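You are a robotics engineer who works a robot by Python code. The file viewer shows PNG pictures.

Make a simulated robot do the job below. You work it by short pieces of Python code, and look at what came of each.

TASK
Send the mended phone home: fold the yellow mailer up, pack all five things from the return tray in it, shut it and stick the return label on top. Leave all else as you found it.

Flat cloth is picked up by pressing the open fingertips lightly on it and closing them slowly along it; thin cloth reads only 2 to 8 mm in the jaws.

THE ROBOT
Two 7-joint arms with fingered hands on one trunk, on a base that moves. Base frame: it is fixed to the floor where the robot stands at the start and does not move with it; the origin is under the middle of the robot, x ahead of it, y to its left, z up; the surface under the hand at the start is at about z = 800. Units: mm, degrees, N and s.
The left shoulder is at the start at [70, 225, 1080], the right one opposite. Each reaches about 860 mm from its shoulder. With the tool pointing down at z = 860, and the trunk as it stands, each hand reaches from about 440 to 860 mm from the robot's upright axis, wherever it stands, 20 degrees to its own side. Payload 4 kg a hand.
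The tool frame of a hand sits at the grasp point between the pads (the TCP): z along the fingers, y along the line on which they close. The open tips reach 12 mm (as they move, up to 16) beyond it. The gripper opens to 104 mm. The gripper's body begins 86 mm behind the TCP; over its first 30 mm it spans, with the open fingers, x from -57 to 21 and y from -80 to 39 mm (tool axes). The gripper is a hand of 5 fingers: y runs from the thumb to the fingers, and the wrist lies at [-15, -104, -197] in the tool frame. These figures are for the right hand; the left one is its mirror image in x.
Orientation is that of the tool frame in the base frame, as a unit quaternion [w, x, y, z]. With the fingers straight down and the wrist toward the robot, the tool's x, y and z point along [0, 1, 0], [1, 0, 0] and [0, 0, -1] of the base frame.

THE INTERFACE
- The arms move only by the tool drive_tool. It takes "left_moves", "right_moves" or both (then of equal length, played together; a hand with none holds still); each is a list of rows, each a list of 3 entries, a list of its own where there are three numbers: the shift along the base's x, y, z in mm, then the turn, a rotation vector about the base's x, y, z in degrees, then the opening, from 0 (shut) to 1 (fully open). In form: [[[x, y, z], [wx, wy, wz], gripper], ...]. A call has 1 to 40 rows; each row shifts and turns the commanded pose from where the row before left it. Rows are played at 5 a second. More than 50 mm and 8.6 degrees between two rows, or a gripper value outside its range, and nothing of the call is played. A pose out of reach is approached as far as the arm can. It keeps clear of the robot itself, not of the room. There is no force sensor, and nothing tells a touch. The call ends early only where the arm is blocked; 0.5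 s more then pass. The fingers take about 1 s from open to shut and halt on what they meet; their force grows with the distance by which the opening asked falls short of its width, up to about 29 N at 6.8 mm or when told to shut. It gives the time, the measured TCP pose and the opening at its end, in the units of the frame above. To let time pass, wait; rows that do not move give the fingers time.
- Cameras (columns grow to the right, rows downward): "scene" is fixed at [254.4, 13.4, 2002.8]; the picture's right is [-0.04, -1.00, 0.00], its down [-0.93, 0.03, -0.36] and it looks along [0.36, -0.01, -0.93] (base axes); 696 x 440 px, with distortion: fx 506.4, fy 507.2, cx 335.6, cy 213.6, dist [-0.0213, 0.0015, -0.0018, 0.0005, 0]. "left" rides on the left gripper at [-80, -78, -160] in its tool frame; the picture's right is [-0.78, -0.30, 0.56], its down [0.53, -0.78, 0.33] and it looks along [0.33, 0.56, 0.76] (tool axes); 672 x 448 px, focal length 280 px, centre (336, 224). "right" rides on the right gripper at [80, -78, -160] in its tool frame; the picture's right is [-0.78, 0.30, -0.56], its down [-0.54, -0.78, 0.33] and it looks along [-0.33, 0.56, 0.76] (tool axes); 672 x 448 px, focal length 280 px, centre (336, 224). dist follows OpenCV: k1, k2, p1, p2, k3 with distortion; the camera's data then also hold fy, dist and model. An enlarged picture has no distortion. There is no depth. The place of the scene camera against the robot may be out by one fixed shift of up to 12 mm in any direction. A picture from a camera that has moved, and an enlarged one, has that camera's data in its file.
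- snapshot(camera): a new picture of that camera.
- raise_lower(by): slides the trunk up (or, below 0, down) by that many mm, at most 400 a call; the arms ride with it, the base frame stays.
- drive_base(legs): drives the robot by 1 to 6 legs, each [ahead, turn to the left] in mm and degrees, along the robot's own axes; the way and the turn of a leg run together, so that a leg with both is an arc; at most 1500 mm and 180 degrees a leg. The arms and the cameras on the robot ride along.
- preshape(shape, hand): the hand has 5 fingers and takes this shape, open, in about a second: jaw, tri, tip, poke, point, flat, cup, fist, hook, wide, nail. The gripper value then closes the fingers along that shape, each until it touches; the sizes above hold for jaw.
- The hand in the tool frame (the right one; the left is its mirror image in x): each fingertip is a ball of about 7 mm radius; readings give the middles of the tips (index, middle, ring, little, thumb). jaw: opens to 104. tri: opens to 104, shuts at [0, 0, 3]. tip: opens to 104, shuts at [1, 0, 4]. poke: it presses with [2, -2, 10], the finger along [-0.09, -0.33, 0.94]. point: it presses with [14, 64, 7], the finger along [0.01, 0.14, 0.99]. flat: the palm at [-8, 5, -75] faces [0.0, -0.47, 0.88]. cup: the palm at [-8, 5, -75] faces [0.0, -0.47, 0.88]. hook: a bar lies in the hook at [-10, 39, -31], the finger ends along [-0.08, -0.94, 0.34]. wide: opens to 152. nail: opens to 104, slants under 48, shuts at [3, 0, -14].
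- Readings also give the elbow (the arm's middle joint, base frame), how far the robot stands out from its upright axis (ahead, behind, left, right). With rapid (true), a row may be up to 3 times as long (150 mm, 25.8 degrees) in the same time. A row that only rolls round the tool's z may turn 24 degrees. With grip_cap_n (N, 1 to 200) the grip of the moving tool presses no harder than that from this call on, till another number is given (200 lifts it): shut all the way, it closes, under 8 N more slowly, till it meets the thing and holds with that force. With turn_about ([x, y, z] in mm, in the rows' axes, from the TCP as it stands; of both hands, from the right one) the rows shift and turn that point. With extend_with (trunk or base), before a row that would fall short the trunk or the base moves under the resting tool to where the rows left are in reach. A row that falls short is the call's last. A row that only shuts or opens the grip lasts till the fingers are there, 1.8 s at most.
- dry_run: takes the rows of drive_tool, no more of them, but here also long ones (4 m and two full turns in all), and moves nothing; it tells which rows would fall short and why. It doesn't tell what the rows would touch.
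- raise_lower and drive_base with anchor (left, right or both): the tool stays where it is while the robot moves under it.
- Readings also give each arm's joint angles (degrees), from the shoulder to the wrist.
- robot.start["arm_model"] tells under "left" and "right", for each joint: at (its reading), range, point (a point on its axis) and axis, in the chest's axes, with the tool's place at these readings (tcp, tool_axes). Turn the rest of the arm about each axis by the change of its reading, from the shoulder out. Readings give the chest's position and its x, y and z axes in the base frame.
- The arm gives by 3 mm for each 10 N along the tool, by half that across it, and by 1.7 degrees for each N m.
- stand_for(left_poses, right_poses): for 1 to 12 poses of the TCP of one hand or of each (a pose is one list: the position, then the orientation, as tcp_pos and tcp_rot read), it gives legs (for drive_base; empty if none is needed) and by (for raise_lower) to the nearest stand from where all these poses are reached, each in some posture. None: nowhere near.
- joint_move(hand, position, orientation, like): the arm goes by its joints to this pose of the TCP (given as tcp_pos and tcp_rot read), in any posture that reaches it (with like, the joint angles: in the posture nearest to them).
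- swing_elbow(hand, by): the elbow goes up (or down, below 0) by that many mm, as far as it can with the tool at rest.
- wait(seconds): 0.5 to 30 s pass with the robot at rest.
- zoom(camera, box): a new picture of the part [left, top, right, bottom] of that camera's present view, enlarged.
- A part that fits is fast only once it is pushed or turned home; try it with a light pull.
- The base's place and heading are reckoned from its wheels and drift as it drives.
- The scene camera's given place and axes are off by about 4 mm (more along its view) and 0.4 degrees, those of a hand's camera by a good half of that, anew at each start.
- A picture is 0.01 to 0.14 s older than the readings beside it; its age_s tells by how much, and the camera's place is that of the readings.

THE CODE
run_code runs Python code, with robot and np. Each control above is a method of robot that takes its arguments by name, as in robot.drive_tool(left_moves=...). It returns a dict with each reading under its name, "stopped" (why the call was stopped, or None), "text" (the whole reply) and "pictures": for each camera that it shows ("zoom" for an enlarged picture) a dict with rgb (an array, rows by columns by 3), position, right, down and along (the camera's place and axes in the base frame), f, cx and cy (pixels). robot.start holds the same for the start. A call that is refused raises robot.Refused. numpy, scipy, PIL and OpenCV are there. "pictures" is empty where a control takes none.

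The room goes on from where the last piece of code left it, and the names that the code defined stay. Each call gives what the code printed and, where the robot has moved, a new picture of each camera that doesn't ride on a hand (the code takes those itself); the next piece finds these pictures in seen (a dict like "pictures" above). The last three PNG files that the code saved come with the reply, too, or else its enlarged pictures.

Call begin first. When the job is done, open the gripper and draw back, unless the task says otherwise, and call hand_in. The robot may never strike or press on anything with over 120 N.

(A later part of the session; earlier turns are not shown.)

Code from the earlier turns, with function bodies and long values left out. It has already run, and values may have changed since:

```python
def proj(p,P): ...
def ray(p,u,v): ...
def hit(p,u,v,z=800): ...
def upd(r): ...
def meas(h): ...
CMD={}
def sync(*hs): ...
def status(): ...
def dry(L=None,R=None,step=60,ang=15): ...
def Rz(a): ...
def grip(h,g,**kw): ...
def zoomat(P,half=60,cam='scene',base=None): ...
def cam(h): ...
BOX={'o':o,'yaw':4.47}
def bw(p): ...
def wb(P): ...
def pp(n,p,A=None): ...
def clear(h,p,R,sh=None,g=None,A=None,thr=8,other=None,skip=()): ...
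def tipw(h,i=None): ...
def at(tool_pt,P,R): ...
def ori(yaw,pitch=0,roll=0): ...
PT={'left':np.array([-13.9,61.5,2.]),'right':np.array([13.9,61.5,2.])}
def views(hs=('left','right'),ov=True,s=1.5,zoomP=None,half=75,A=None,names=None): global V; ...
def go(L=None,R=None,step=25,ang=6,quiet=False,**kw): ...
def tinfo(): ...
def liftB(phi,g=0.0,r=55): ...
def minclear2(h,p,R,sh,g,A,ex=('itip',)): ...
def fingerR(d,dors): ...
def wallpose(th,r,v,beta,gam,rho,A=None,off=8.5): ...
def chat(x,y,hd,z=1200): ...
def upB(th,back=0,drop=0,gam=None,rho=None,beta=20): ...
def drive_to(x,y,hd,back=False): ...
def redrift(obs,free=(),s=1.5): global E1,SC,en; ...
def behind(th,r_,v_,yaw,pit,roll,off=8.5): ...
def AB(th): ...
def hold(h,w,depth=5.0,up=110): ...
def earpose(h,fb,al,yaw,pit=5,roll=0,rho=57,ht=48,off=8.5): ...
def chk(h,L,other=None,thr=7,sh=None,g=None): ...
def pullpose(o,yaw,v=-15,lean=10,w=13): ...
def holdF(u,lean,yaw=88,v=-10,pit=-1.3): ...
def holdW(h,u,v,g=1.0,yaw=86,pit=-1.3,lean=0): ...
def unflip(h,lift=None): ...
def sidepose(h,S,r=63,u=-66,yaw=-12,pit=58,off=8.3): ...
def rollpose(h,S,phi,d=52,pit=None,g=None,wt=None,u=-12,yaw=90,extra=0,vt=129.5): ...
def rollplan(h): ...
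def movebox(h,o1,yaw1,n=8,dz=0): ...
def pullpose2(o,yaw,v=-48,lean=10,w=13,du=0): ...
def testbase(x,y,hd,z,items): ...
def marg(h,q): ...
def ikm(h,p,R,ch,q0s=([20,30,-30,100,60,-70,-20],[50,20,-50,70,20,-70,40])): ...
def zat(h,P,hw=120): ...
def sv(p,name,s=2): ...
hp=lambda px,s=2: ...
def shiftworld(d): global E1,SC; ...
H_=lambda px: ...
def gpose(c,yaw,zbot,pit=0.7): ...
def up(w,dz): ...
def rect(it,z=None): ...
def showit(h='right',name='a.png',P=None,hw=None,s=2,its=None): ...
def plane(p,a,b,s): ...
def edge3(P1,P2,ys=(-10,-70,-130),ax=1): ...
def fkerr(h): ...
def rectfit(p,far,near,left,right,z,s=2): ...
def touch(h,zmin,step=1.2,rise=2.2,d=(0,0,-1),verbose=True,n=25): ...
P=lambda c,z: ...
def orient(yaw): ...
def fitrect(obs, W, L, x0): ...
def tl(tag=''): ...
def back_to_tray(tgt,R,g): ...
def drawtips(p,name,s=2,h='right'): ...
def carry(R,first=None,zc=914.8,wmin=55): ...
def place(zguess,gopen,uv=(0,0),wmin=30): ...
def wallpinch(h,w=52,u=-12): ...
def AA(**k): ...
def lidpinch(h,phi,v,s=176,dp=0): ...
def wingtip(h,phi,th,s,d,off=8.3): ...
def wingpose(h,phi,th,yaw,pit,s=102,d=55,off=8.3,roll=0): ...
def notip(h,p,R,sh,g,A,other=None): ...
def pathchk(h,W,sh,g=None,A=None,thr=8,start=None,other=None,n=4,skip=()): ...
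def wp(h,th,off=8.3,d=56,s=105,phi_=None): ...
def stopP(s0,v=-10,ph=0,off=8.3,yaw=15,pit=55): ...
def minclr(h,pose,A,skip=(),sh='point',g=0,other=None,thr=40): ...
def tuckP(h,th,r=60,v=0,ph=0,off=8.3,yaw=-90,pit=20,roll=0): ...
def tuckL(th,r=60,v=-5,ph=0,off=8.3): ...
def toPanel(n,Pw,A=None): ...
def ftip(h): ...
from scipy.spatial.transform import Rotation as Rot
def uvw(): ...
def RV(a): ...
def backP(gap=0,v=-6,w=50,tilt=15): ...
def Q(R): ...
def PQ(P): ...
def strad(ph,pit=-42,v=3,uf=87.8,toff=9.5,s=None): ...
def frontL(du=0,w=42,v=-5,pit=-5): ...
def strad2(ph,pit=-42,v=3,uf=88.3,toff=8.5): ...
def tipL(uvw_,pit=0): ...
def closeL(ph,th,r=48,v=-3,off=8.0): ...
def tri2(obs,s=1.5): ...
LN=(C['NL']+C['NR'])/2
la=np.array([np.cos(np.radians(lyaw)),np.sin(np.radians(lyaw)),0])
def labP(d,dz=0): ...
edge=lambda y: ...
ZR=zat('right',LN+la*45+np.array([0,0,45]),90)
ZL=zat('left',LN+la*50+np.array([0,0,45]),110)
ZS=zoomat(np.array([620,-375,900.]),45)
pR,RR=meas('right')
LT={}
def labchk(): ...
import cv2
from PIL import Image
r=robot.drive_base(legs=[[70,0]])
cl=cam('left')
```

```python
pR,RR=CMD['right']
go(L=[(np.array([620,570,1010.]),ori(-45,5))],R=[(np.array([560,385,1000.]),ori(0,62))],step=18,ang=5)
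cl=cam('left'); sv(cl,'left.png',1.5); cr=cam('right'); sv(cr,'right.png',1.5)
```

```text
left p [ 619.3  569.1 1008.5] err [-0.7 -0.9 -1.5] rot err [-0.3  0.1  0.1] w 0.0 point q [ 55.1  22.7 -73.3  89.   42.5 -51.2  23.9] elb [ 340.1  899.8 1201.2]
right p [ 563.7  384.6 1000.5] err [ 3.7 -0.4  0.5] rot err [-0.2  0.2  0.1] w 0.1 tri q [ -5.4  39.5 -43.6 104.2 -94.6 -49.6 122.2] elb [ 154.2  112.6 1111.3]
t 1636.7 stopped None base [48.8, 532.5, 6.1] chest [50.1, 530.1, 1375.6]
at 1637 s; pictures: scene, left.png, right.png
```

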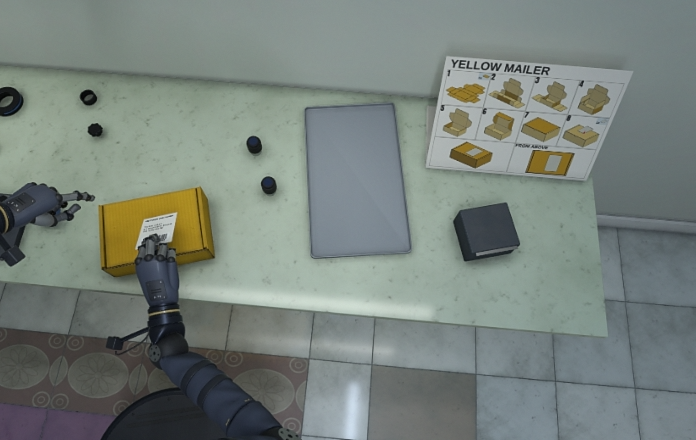

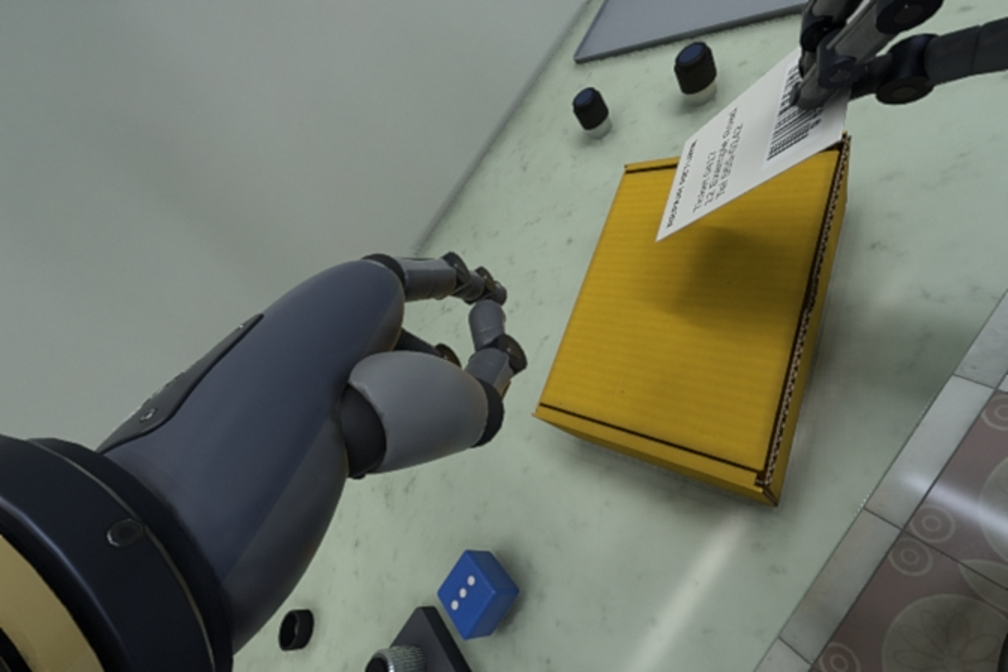

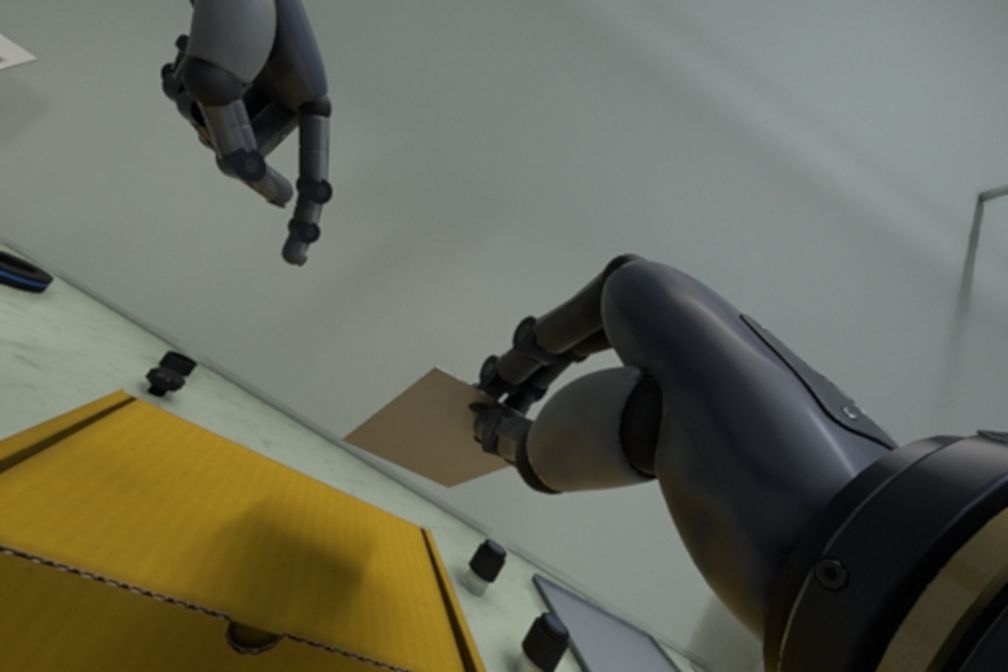

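```python
oH=[(cl,'SL',(81,199.5),(533,415)),(cl,'SL',(-81,120.3),(777,506)),(cl,'SR',(81,-199.5),(625,165)),(cl,'SR',(-81,-199.5),(847,134)),(cl,'SL',(-81,199.5),(763,492)),
(cr,'SL',(81,199.5),(122,390)),(cr,'SR',(81,-199.5),(430,530)),(cr,'F',((-158.5,-117.5),(-158.5,117.5)),(100,580)),(cr,'F',((-158.5,-117.5),(-158.5,117.5)),(380,664))]
redrift(oH)
eu,ev,ew=uvw()
pR,RR=meas('right')
ZL=zat('left',pR+RR@np.array([0,-4,48.]),90); sv(ZL,'zl.png',1.5)
ZR=zat('right',pR+RR@np.array([0,-4,48.]),80); sv(ZR,'zr.png',1.5)
views(['left'],zoomP=bw([0,0,82]),half=75)
sv(ZL,'zl.png',1.5);sv(ZR,'zr.png',1.5)
```

```text
box [640.6 436.9 802.8] 9.14 shift [-30.   13.7   0.7] {} res [1.4, 2.3, 1.4, 2.3, 0.8, 1.9, 1.9, 3.2, 2.6]
at 1637 s; pictures: scene.png, zl.png, zr.png
```

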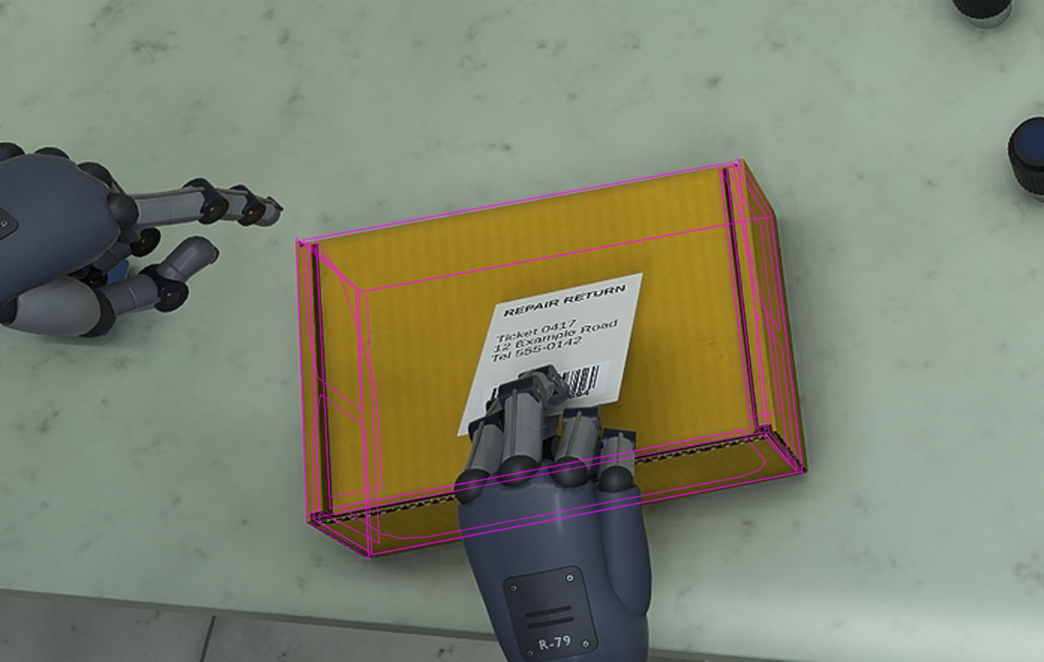

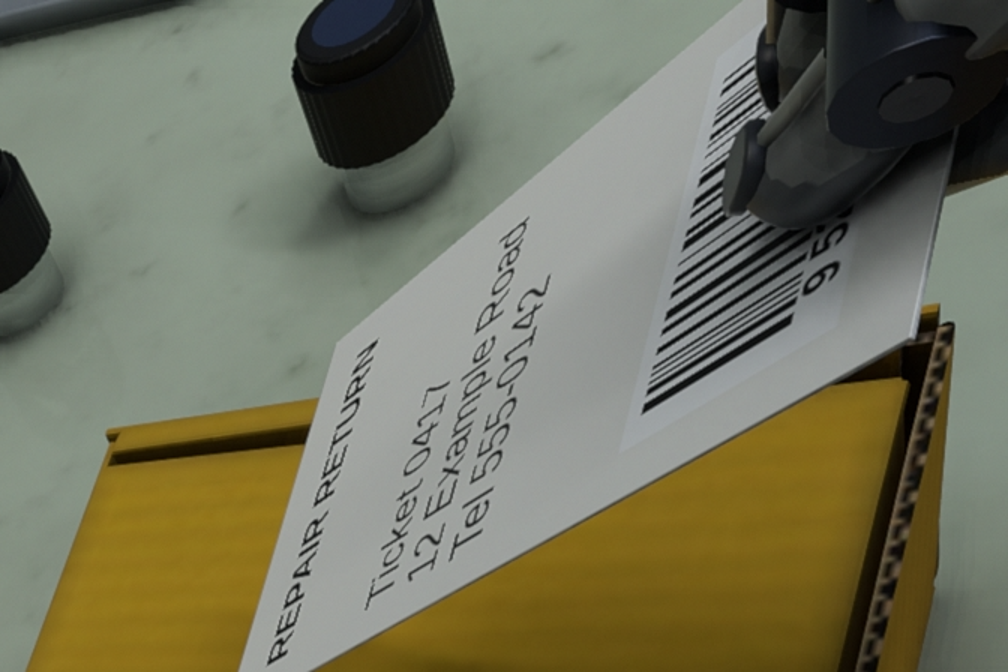

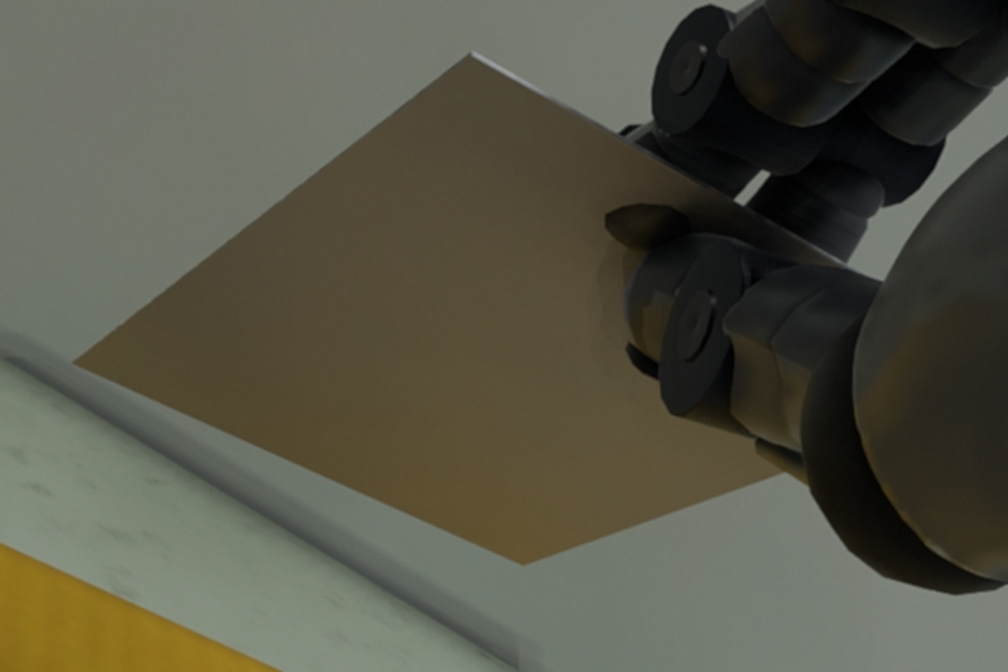

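```python
for n,o in [('NL',[(ZL,(912,342)),(ZR,(471,53))]),('FR',[(ZL,(336,342)),(ZR,(526,565))]),('FL',[(cl,(656,240)),(ZR,(73,363))])]:
    X,e=tri2(o); print(n,e,np.round((X-pR)@RR,1),np.round(LT[n],1)); LT[n]=(X-pR)@RR
LT['NR']=LT['NL']+LT['FR']-LT['FL']
e1=LT['FL']-LT['NL']; e1/=np.linalg.norm(e1); e2=LT['FL']-LT['FR']; e2-=e1*(e2@e1); e2/=np.linalg.norm(e2); e3=np.cross(e1,e2)
LF=np.stack([e1,e2,e3],1); FM=(LT['FL']+LT['FR'])/2
print(np.round(LF,3),FM)
def lidw(u): return wb(pp('lid',[158+(79.3-u),0,-1.25]))[2]
def place(beta,du=0,dz=0,uF=58.5,v=-21):
    Rl=Rz(BOX['yaw'])@Rot.from_euler('y',beta,degrees=True).as_matrix()
    R=Rl@LF.T
    return at(FM,bw([uF+du,v,lidw(uF)+0.3+dz]),R)
print(lidw(58),lidw(-56))
for beta in [14,17,20,23,26]:
    a=place(beta); print(beta,np.round(a[0]),np.round(np.degrees(np.arcsin(-a[1][2,2]))),clear('right',a[0],a[1],'tri',0,None,thr=10),clear('right',a[0],a[1],'tri',0.1,None,thr=10))
r=dry(None,[place(22,dz=20),place(22),place(22,du=-40)])
```

```text
NL [0.0, 0.0] [ 37.9  -2.  -11.6] [ 38.2   1.1 -11.4]
FR [0.2, 0.2] [-39.  -13.7 103.7] [-38.7  -8.9 104.3]
FL [0.8, 0.8] [ 37.5 -16.9 102.8] [ 38.4 -10.5 103.6]
[[-0.   1.   0. ]
 [-0.1 -0.   1. ]
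 [ 1.  -0.   0.1]] [ -0.8 -15.3 103.2]
79.39379091657281 76.41917659198077
14 [602. 410. 910.] 7.0 ['F:thumb -1', 'F:tmeta 1', 'lid:thumb 4', 'lid:tmeta 7', 'T:thumb 4', 'T:tmeta 7'] ['F:thumb -3', 'F:tmeta -0', 'lid:thumb 2', 'lid:tmeta 6', 'lid:ttip 9', 'T:thumb 2', 'T:tmeta 6']
17 [604. 410. 915.] 10.0 ['F:thumb 6', 'F:tmeta 6'] ['F:thumb 4', 'F:tmeta 5', 'lid:thumb 9', 'T:thumb 9']
20 [605. 410. 920.] 13.0 [] []
23 [608. 411. 925.] 16.0 [] []
26 [610. 411. 930.] 19.0 [] []
4 every row is in reach
right fingertips at the last pose, as now bent (base frame): [[572.0, 414.0, 927.0], [575.0, 397.0, 928.0], [508.0, 369.0, 936.0], [505.0, 357.0, 935.0], [569.0, 404.0, 918.0]]
at 1637 s; pictures: scene
```

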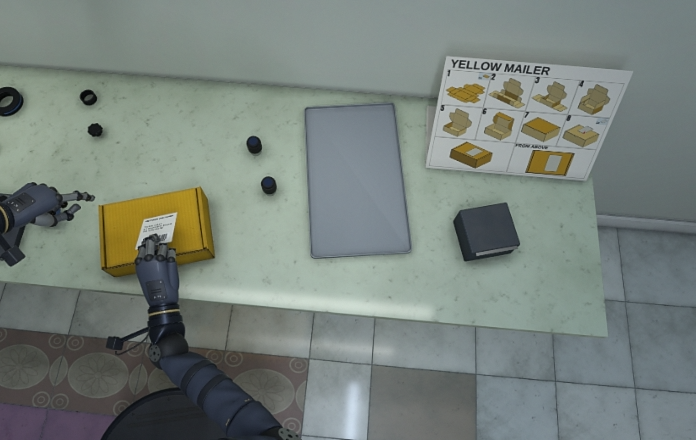

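```python
def pinL(u,v,w,yaw=-55,pit=-5): return at(PT['left'],bw([u,v,w]),ori(yaw,pit))
a=place(19); k=pinL(48,-21,lidw(48)+3.6+7)
print(clear('left',k[0],k[1],'point',0,None,thr=25,other=(a[0],a[1],'tri',0)))
r=dry([pinL(55,20,150),pinL(50,-21,125),k],None)
go(R=[place(19,dz=40),place(19,dz=10)],step=12,ang=4)
go(L=[pinL(55,30,150),pinL(50,-21,128)],step=20)
def labov(h,name):
    c=cam(h); p,R=meas('right'); im=np.ascontiguousarray(cv2.resize(c['rgb'],None,fx=1.5,fy=1.5,interpolation=cv2.INTER_CUBIC))
    f=lambda X:(np.array(proj(c,X))[:2]+0.5)*1.5-0.5
    cv2.polylines(im,[np.round([f(p+R@LT[k]) for k in ('FL','FR','NR','NL')]).astype(np.int32)],True,(255,0,255),1)
    cv2.polylines(im,[np.round([f(bw([u,v,lidw(u)])) for u,v in ((59,17.5),(59,-59.5),(-56,-59.5),(-56,17.5))]).astype(np.int32)],True,(0,255,255),1)
    cv2.polylines(im,[np.round([f(bw([u,v,lidw(u)])) for u,v in ((79,110),(79,-110),(-75,-110),(-75,110))]).astype(np.int32)],True,(0,255,0),1)
    Image.fromarray(im).save(name); return c
cl=labov('left','left.png'); cr=labov('right','right.png')
```

```text
['lid:idist 8', 'lid:itip 2']
4 every row is in reach
left fingertips at the last pose, as now bent (base frame): [[692.0, 424.0, 892.0], [664.0, 487.0, 956.0], [673.0, 499.0, 960.0], [681.0, 507.0, 965.0], [668.0, 442.0, 922.0]]
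left p [ 619.5  569.8 1007.6] err [-0.5 -0.2 -2.4] rot err [-0.2 -0.  -0. ] w 0.0 point q [ 54.9  22.8 -73.2  89.1  42.2 -51.1  24. ] elb [ 340.5  901.6 1201.1]
right p [605.8 410.5 929.2] err [1.  0.2 0.9] rot err [-0.1 -0.1  0.1] w 0.1 tri q [  10.    22.2  -54.4   60.8 -119.1  -72.2  153.6] elb [ 219.5  211.3 1070.9]
t 1639.1 stopped None base [48.8, 532.5, 6.1] chest [49.7, 530.4, 1375.6]
left p [660.9 477.8 935.1] err [ 0.8 -0.8 -1.2] rot err [ 0.1  0.1 -0.1] w 0.0 point q [ 61.2  -4.2 -82.4  45.7  63.2 -45.   -1.3] elb [ 384.2  750.2 1219.9]
right p [606.2 410.  928.8] err [ 1.4 -0.3  0.5] rot err [-0.1 -0.1  0.1] w 0.1 tri q [  10.1   22.1  -54.4   60.6 -119.1  -72.2  153.7] elb [ 219.5  211.3 1070.9]
t 1641.0 stopped None base [48.8, 532.5, 6.1] chest [50.3, 529.4, 1377.1]
at 1641 s; pictures: scene, left.png, right.png
```

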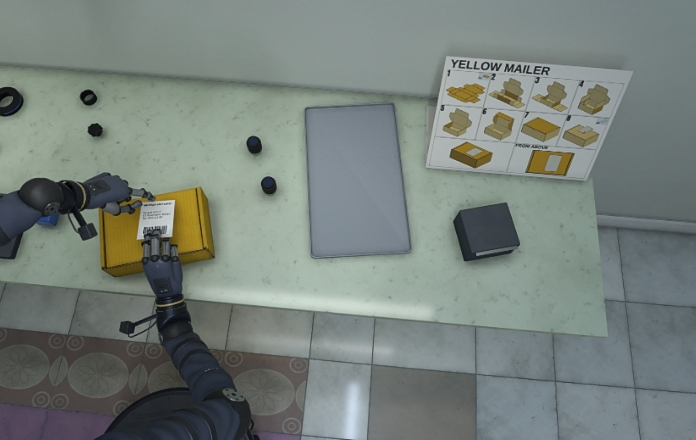

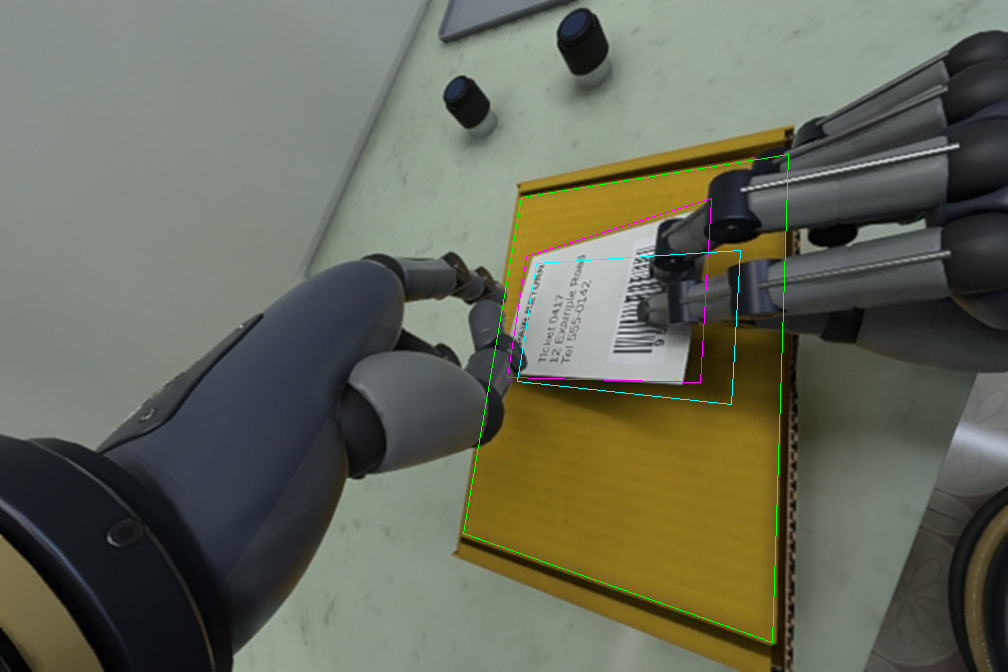

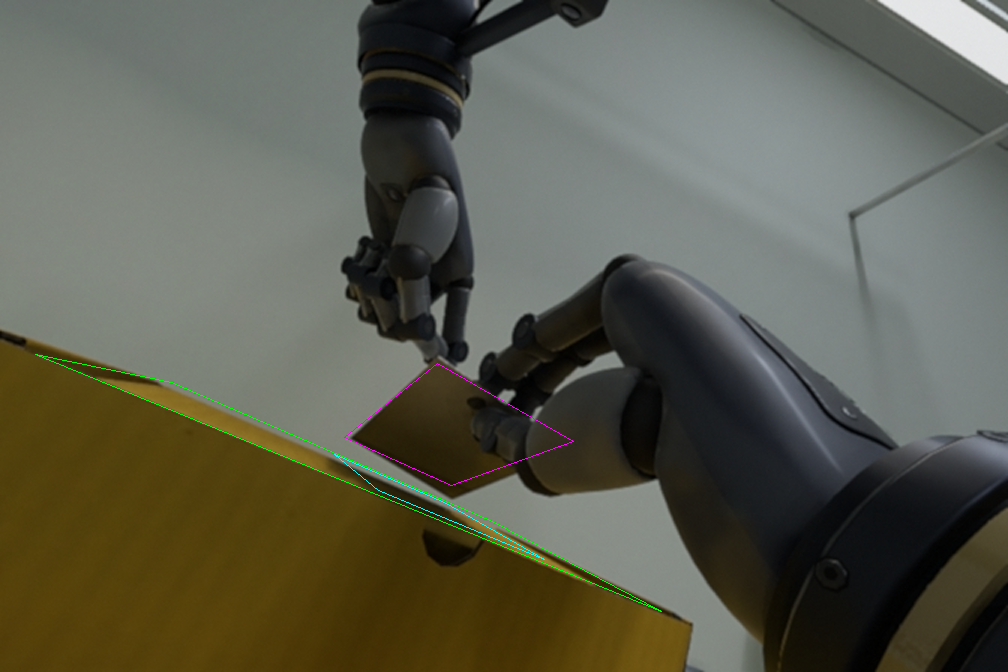

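```python
pR,RR=meas('right')
for n,o in [('NL',[(cl,(683,383)),(cr,(443,358))]),('FR',[(cl,(531,256)),(cr,(452,498))]),('FL',[(cl,(514,374)),(cr,(351,440))])]:
    X,e=tri2(o); print(n,e,np.round(wb(X),1),np.round((X-pR)@RR,1),np.round(LT[n],1))
ZL=zat('left',pR+RR@np.array([0,-4,48.]),95); sv(ZL,'zl.png',1.5)
ZR=zat('right',pR+RR@np.array([0,-8,48.]),80); sv(ZR,'zr.png',1.5)
ZS=zoomat(bw([0,-21,90]),40); sv(ZS,'zs.png',1.5)
```

```text
NL [2.0, 2.0] [-45.3  16.3 131.9] [37.6  2.8 -8.1] [ 37.9  -2.  -11.6]
FR [0.8, 0.8] [ 60.6 -63.6  83.5] [-43.2 -20.2 105.4] [-39.  -13.7 103.7]
FL [0.8, 0.8] [54.8 14.1 90.4] [ 34.7 -17.8  98.2] [ 37.5 -16.9 102.8]
at 1641 s; pictures: zl.png, zr.png, zs.png
```

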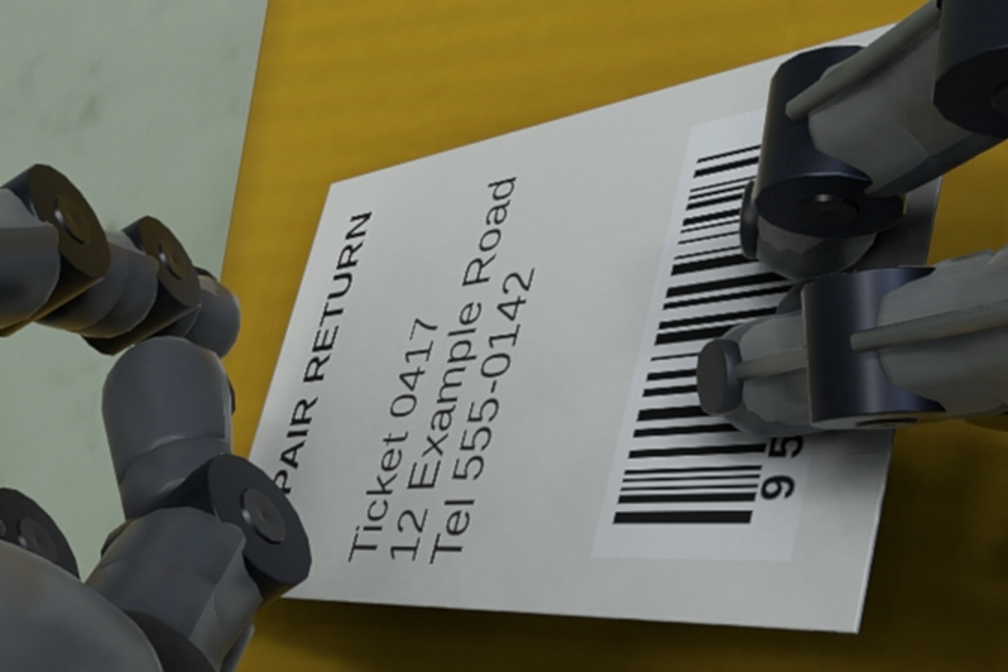

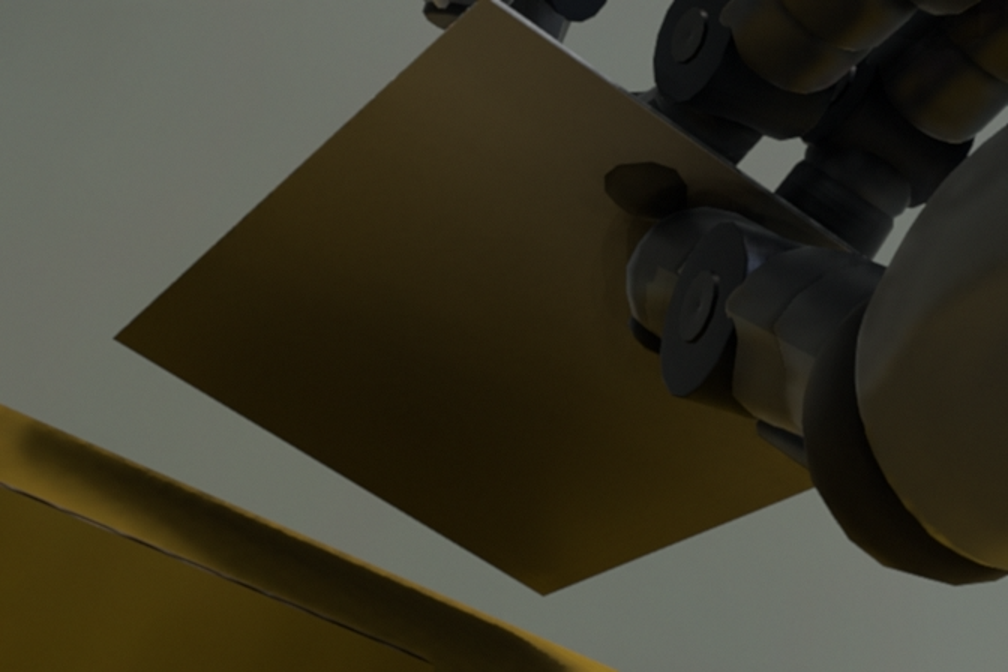

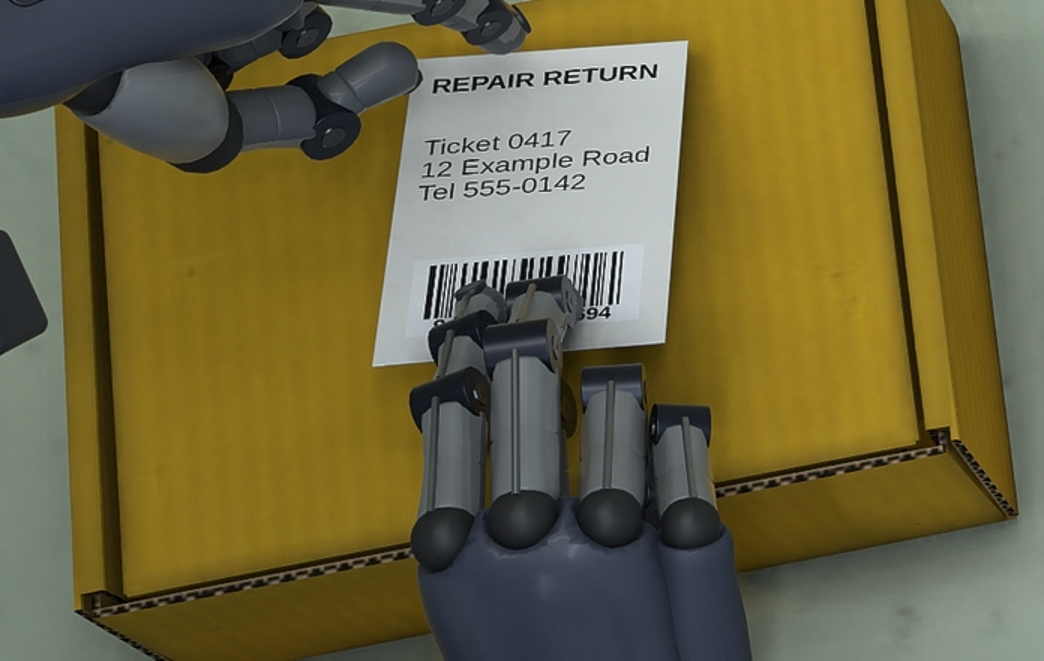

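```python
from scipy.optimize import least_squares
LC={'FL':(57.5,38.5),'FR':(57.5,-38.5),'NL':(-57.5,38.5),'NR':(-57.5,-38.5)}
def fitlab(obs,x0):
    def cor(x,k): return bw(x[:3]+Rot.from_euler('ZYX',x[3:6],degrees=True).as_matrix()@np.array([*LC[k],0]))
    def f(x):
        r=[]
        for c,k,(u,v),wt in obs:
            d=ray(c,(u+0.5)/1.5-0.5,(v+0.5)/1.5-0.5); e=cor(x,k)-c['position']; r+=list((e-d*(e@d))*wt)
        return r
    s=least_squares(f,x0); print('label centre',np.round(s.x[:3],1),'yaw,pitch,roll',np.round(s.x[3:],1),'res',np.round(np.linalg.norm(np.array(s.fun).reshape(-1,3),axis=1),1))
    return s.x,{k:cor(s.x,k) for k in LC}
x,CW=fitlab([(ZL,'NL',(858,632),1),(ZL,'FR',(330,184),1),(ZR,'FL',(114,339),1),(ZR,'FR',(544,596),1),(ZR,'NL',(490,-2),1),(ZS,'FR',(688,41),.5),(ZS,'NR',(665,342),.5),(ZS,'NL',(373,366),.5)],np.array([5,-21,108,0,20,0.]))
for k in CW: print(k,np.round(wb(CW[k]),1))
```

```text
label centre [ 13.7 -25.7 108.8] yaw,pitch,roll [-0.8 23.4  4. ] res [9.  5.  2.6 2.4 0.2 9.3 7.7 9.3]
FL [68.1 12.  88.4]
FR [ 64.9 -64.8  83.5]
NL [-37.4  13.5 134.1]
NR [-40.7 -63.3 129.2]
at 1641 s; pictures: none, as the robot has not moved
```

```python
x,CW=fitlab([(ZL,'NL',(858,632),1),(ZL,'FR',(330,184),1),(ZR,'FL',(114,339),1),(ZR,'FR',(544,596),1),(ZR,'NL',(490,-2),1),(cl,'NL',(683,383),1),(cl,'FR',(531,256),1)],np.array([5,-21,108,0,20,0.]))
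for k in CW: print(k,np.round(wb(CW[k]),1))
print([np.round(wb(hit(ZS,u/1.5,v/1.5,802.8+w)),1) for (u,v,w) in [(688,41,83.5),(665,342,127),(373,366,132),(76,610,80),(958,438,80)]])
for k in CW: LT[k]=(CW[k]-pR)@RR
e1=LT['FL']-LT['NL']; e1/=np.linalg.norm(e1); e2=LT['FL']-LT['FR']; e2-=e1*(e2@e1); e2/=np.linalg.norm(e2); e3=np.cross(e1,e2)
LF=np.stack([e1,e2,e3],1); FM=(LT['FL']+LT['FR'])/2
for beta in [20,21,22,23]:
    a=place(beta); print(beta,np.round(a[0]),clear('right',a[0],a[1],'tri',0.1,None,thr=12))
```

```text
label centre [  7.3 -22.9 107.2] yaw,pitch,roll [-1.7 20.2  5.8] res [1.4 1.  1.1 1.8 1.8 1.1 1.7]
FL [63.8 13.7 91. ]
FR [ 58.8 -62.8  83.7]
NL [-44.1  17.  130.7]
NR [-49.1 -59.5 123.3]
[array([ 84.2, -69.4,  83.5]), array([-24.4, -67.2, 127. ]), array([-18. ,   9.4, 132. ]), array([-52.9, 112. ,  80. ]), array([ -50.5, -133.3,   80. ])]
20 [603. 410. 921.] ['F:thumb 11', 'F:tmeta 12']
21 [604. 410. 923.] []
22 [605. 410. 924.] []
23 [605. 411. 926.] []
at 1641 s; pictures: none, as the robot has not moved
```

```python
go(R=[place(20,dz=6),place(20,dz=0)],step=4,ang=2)
go(L=[pinL(47,-21,105),pinL(47,-21,lidw(47)+4.3+7)],step=6)
print(np.round(wb(ftip('left')),1))
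cl=labov('left','left.png')
pR,RR=meas('right')
ZR=zat('right',pR+RR@np.array([0,-12,48.]),85); sv(ZR,'zr.png',1.5)
ZS=zoomat(bw([28,-32,90]),40); sv(ZS,'zs.png',1.5)
```

```text
left p [660.1 479.2 934.5] err [ 0.   0.6 -1.8] rot err [0.2 0.  0.1] w 0.0 point q [ 61.1  -4.1 -82.3  45.9  63.1 -45.   -1.2] elb [ 384.2  750.2 1219.9]
right p [604.2 410.1 920. ] err [ 1.1 -0.1 -0.8] rot err [ 0.  -0.1  0.1] w 0.1 tri q [  11.6   23.9  -57.1   58.3 -122.4  -71.8  154.5] elb [ 231.1  206.3 1076.3]
t 1642.6 stopped None base [48.8, 532.5, 6.1] chest [48.3, 531.9, 1376.0]
left p [657.7 478.3 898. ] err [ 0.6  0.1 -0.8] rot err [ 0.1 -0.   0.1] w 0.0 point q [ 57.8  -7.7 -81.5  37.2  64.2 -40.5  -7.3] elb [ 373.7  728.  1205.4]
right p [604.3 410.2 920.1] err [ 1.2 -0.  -0.7] rot err [0.  0.  0.2] w 0.1 tri q [  11.5   23.9  -57.    58.4 -122.4  -71.7  154.5] elb [ 231.1  206.3 1076.3]
t 1644.6 stopped None base [48.8, 532.5, 6.1] chest [48.2, 532.1, 1376.0]
[ 47.7 -20.9  89.6]
at 1645 s; pictures: scene, left.png, zr.png, zs.png
```

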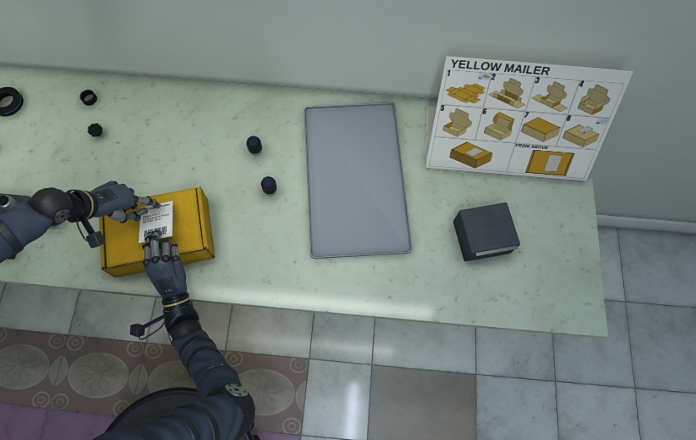

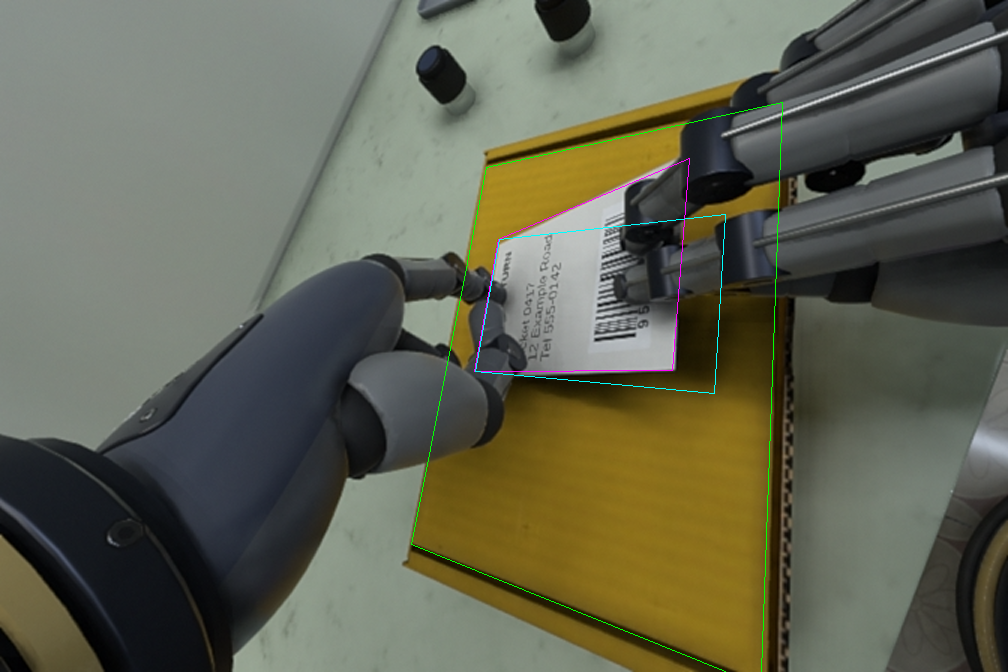

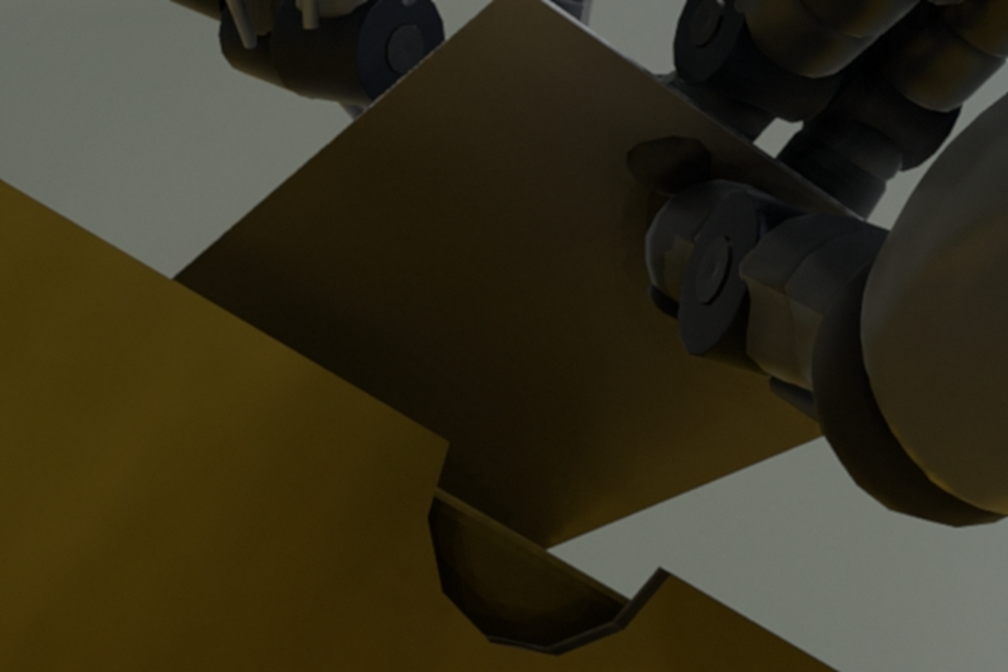

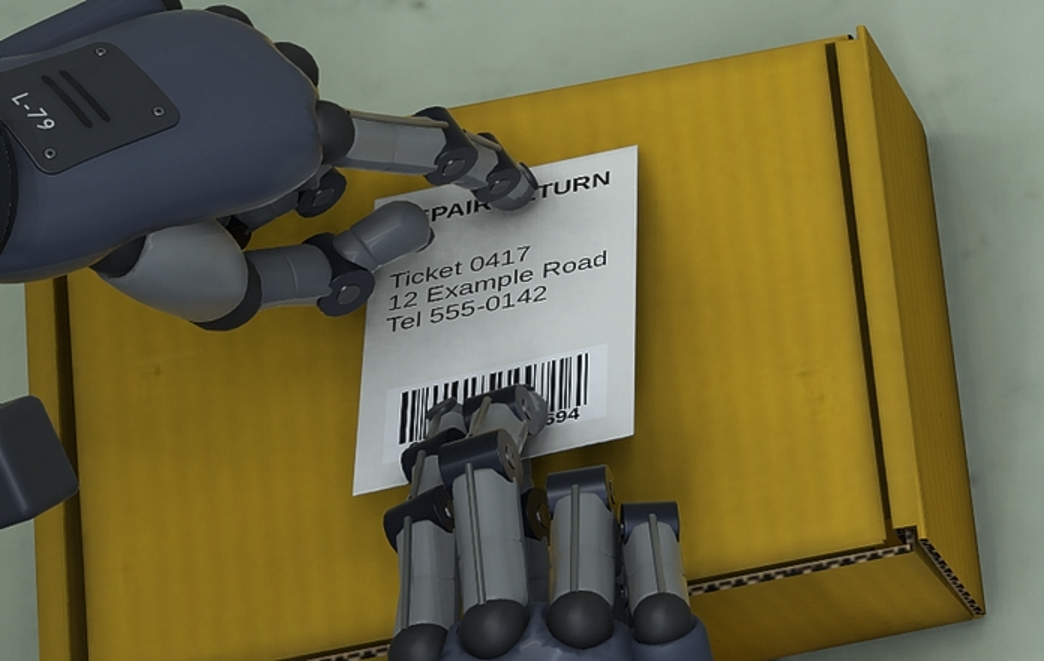

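```python
go(L=[pinL(47,-21,lidw(47)+2.8+7)],step=3,quiet=True)
grip('right',0.14,grip_cap_n=200)
cl=labov('left','left0.png')
p,R=CMD['right']
print(pathchk('right',[(p-eu*45,R)],'tri',0.14,None,thr=8))
go(R=[(p-eu*20,R),(p-eu*45,R)],step=6)
cl=labov('left','left.png')
ZS=zoomat(bw([28,-32,90]),40); sv(ZS,'zs.png',1.5)
```

```text
[]
left p [657.  478.7 895.8] err [-0.1  0.5 -1.5] rot err [0.  0.1 0.1] w 0.1 point q [ 57.7  -7.9 -81.5  36.7  64.3 -40.4  -7.5] elb [ 372.6  728.3 1208.8]
right p [561.8 404.  921.5] err [3.1 0.9 0.7] rot err [ 0.  -0.1 -0.1] w 17.1 tri q [   5.9   27.4  -57.4   65.9 -122.1  -73.8  150.9] elb [ 199.5  182.7 1078.3]
t 1648.9 stopped None base [48.8, 532.5, 6.1] chest [48.1, 531.9, 1376.0]
at 1649 s; pictures: scene, left0.png, left.png, zs.png
```

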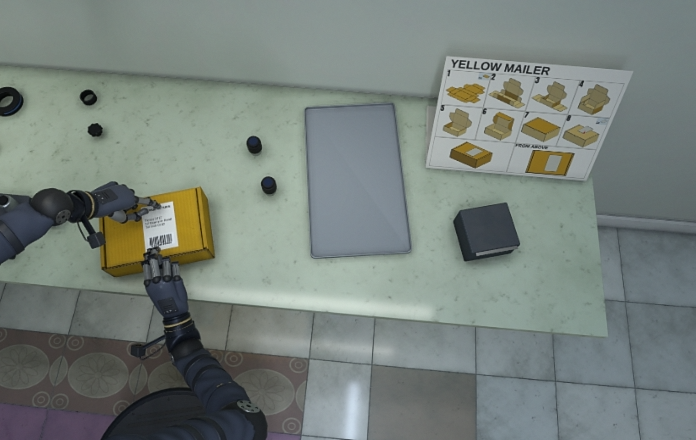

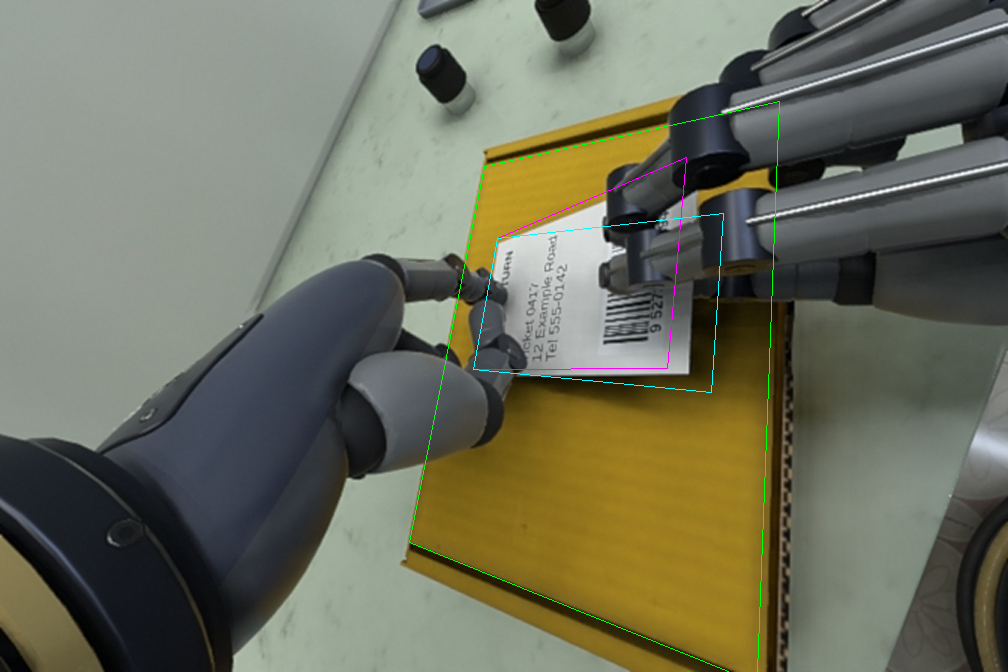

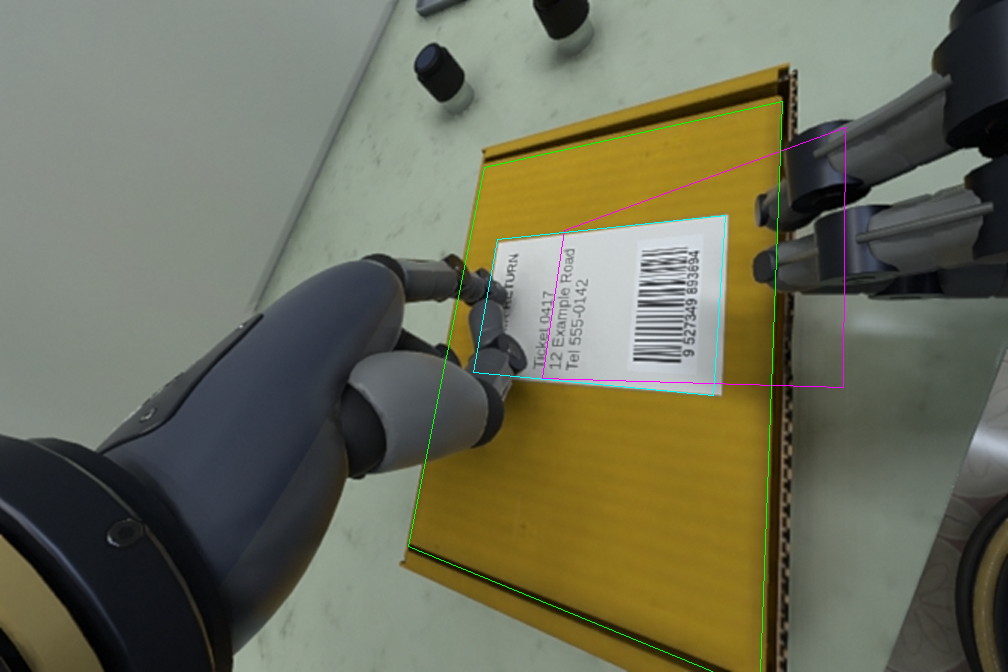

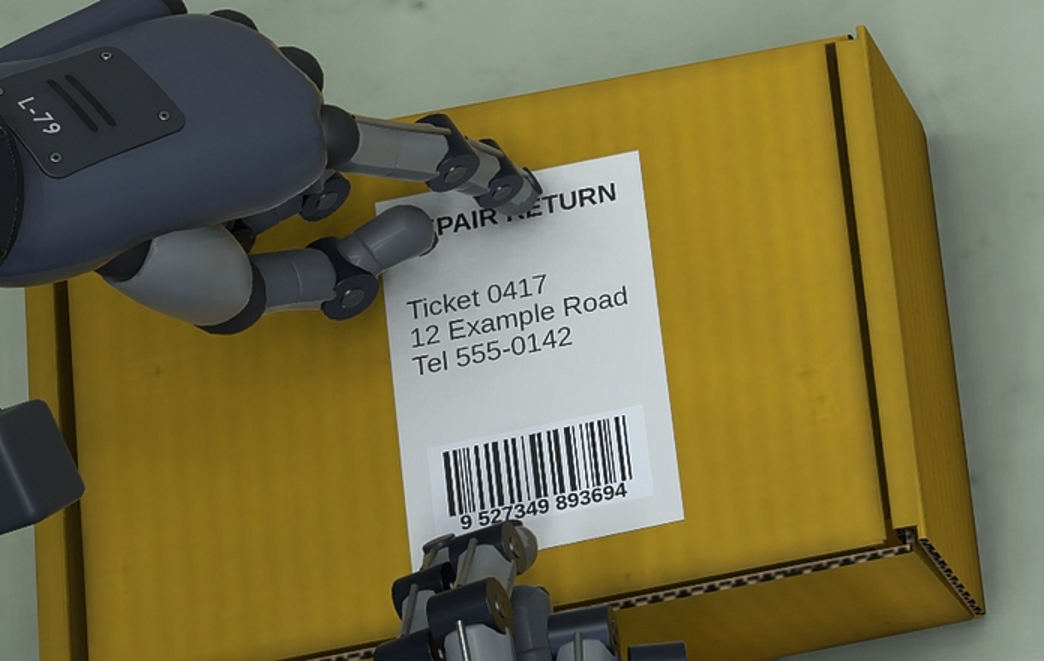

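```python
p,R=CMD['right']
go(R=[(p-eu*25+ew*30,R),(np.array([520,190,1010.]),ori(15,50))],quiet=True)
def dab(u,v,depth=5.0,hold=0.8):
    w0=lidw(u)+7.2
    go(L=[pinL(u,v,w0+9)],step=20,quiet=True)
    f0=wb(ftip('left'))[2]-(w0+9)
    go(L=[pinL(u,v,w0+1),pinL(u,v,w0-depth)],step=3,quiet=True)
    upd(robot.wait(seconds=hold))
    f=wb(ftip('left')); tw=wb(tipw('left')[0])
    print((u,v),'lag %.1f'%(f[2]-(w0-depth)-f0),'tip above nominal contact %.1f'%(tw[2]-w0))
    go(L=[pinL(u,v,w0+9)],step=8,quiet=True)
go(L=[pinL(47,-21,lidw(47)+16)],step=6,quiet=True)
dab(1,-21)
dab(45,-21)
dab(-43,-21)
cl=labov('left','left.png')
```

```text
(1, -21) lag 3.7 tip above nominal contact -2.5
(45, -21) lag 5.1 tip above nominal contact -2.9
(-43, -21) lag 3.5 tip above nominal contact -1.7
at 1665 s; pictures: scene, left.png
```

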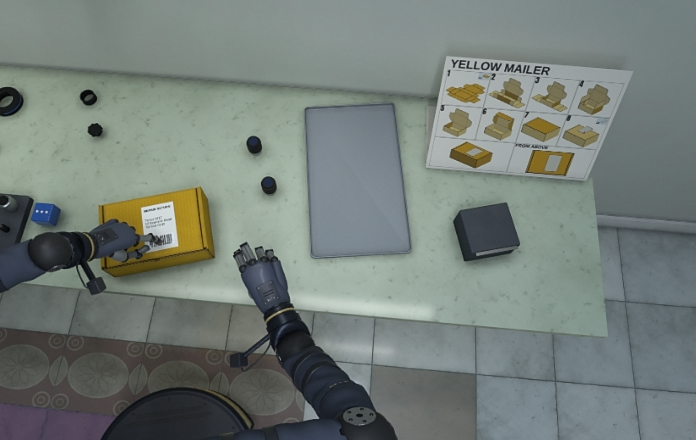

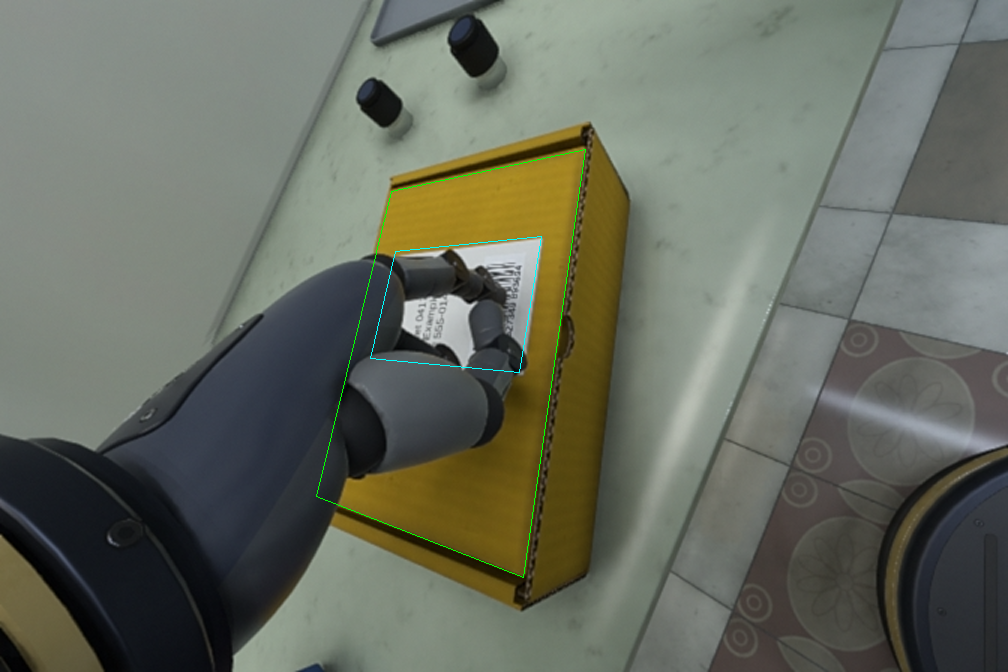

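```python
for u,v in [(-45,-49),(1,-49),(47,-49),(47,7),(1,7),(-45,7)]:
    dab(u,v,depth=4.5,hold=0.6)
go(L=[pinL(-20,40,170)],quiet=True)
cl=labov('left','left.png')
ZS=zoomat(bw([28,-12,85]),55); sv(ZS,'zs.png',1.5)
```

```text
(-45, -49) lag 3.4 tip above nominal contact -3.8
(1, -49) lag 2.7 tip above nominal contact -1.7
(47, -49) lag 2.3 tip above nominal contact -3.6
(47, 7) lag 2.8 tip above nominal contact -2.0
(1, 7) lag 2.9 tip above nominal contact -2.5
(-45, 7) lag 2.5 tip above nominal contact -2.3
at 1690 s; pictures: scene, left.png, zs.png
```

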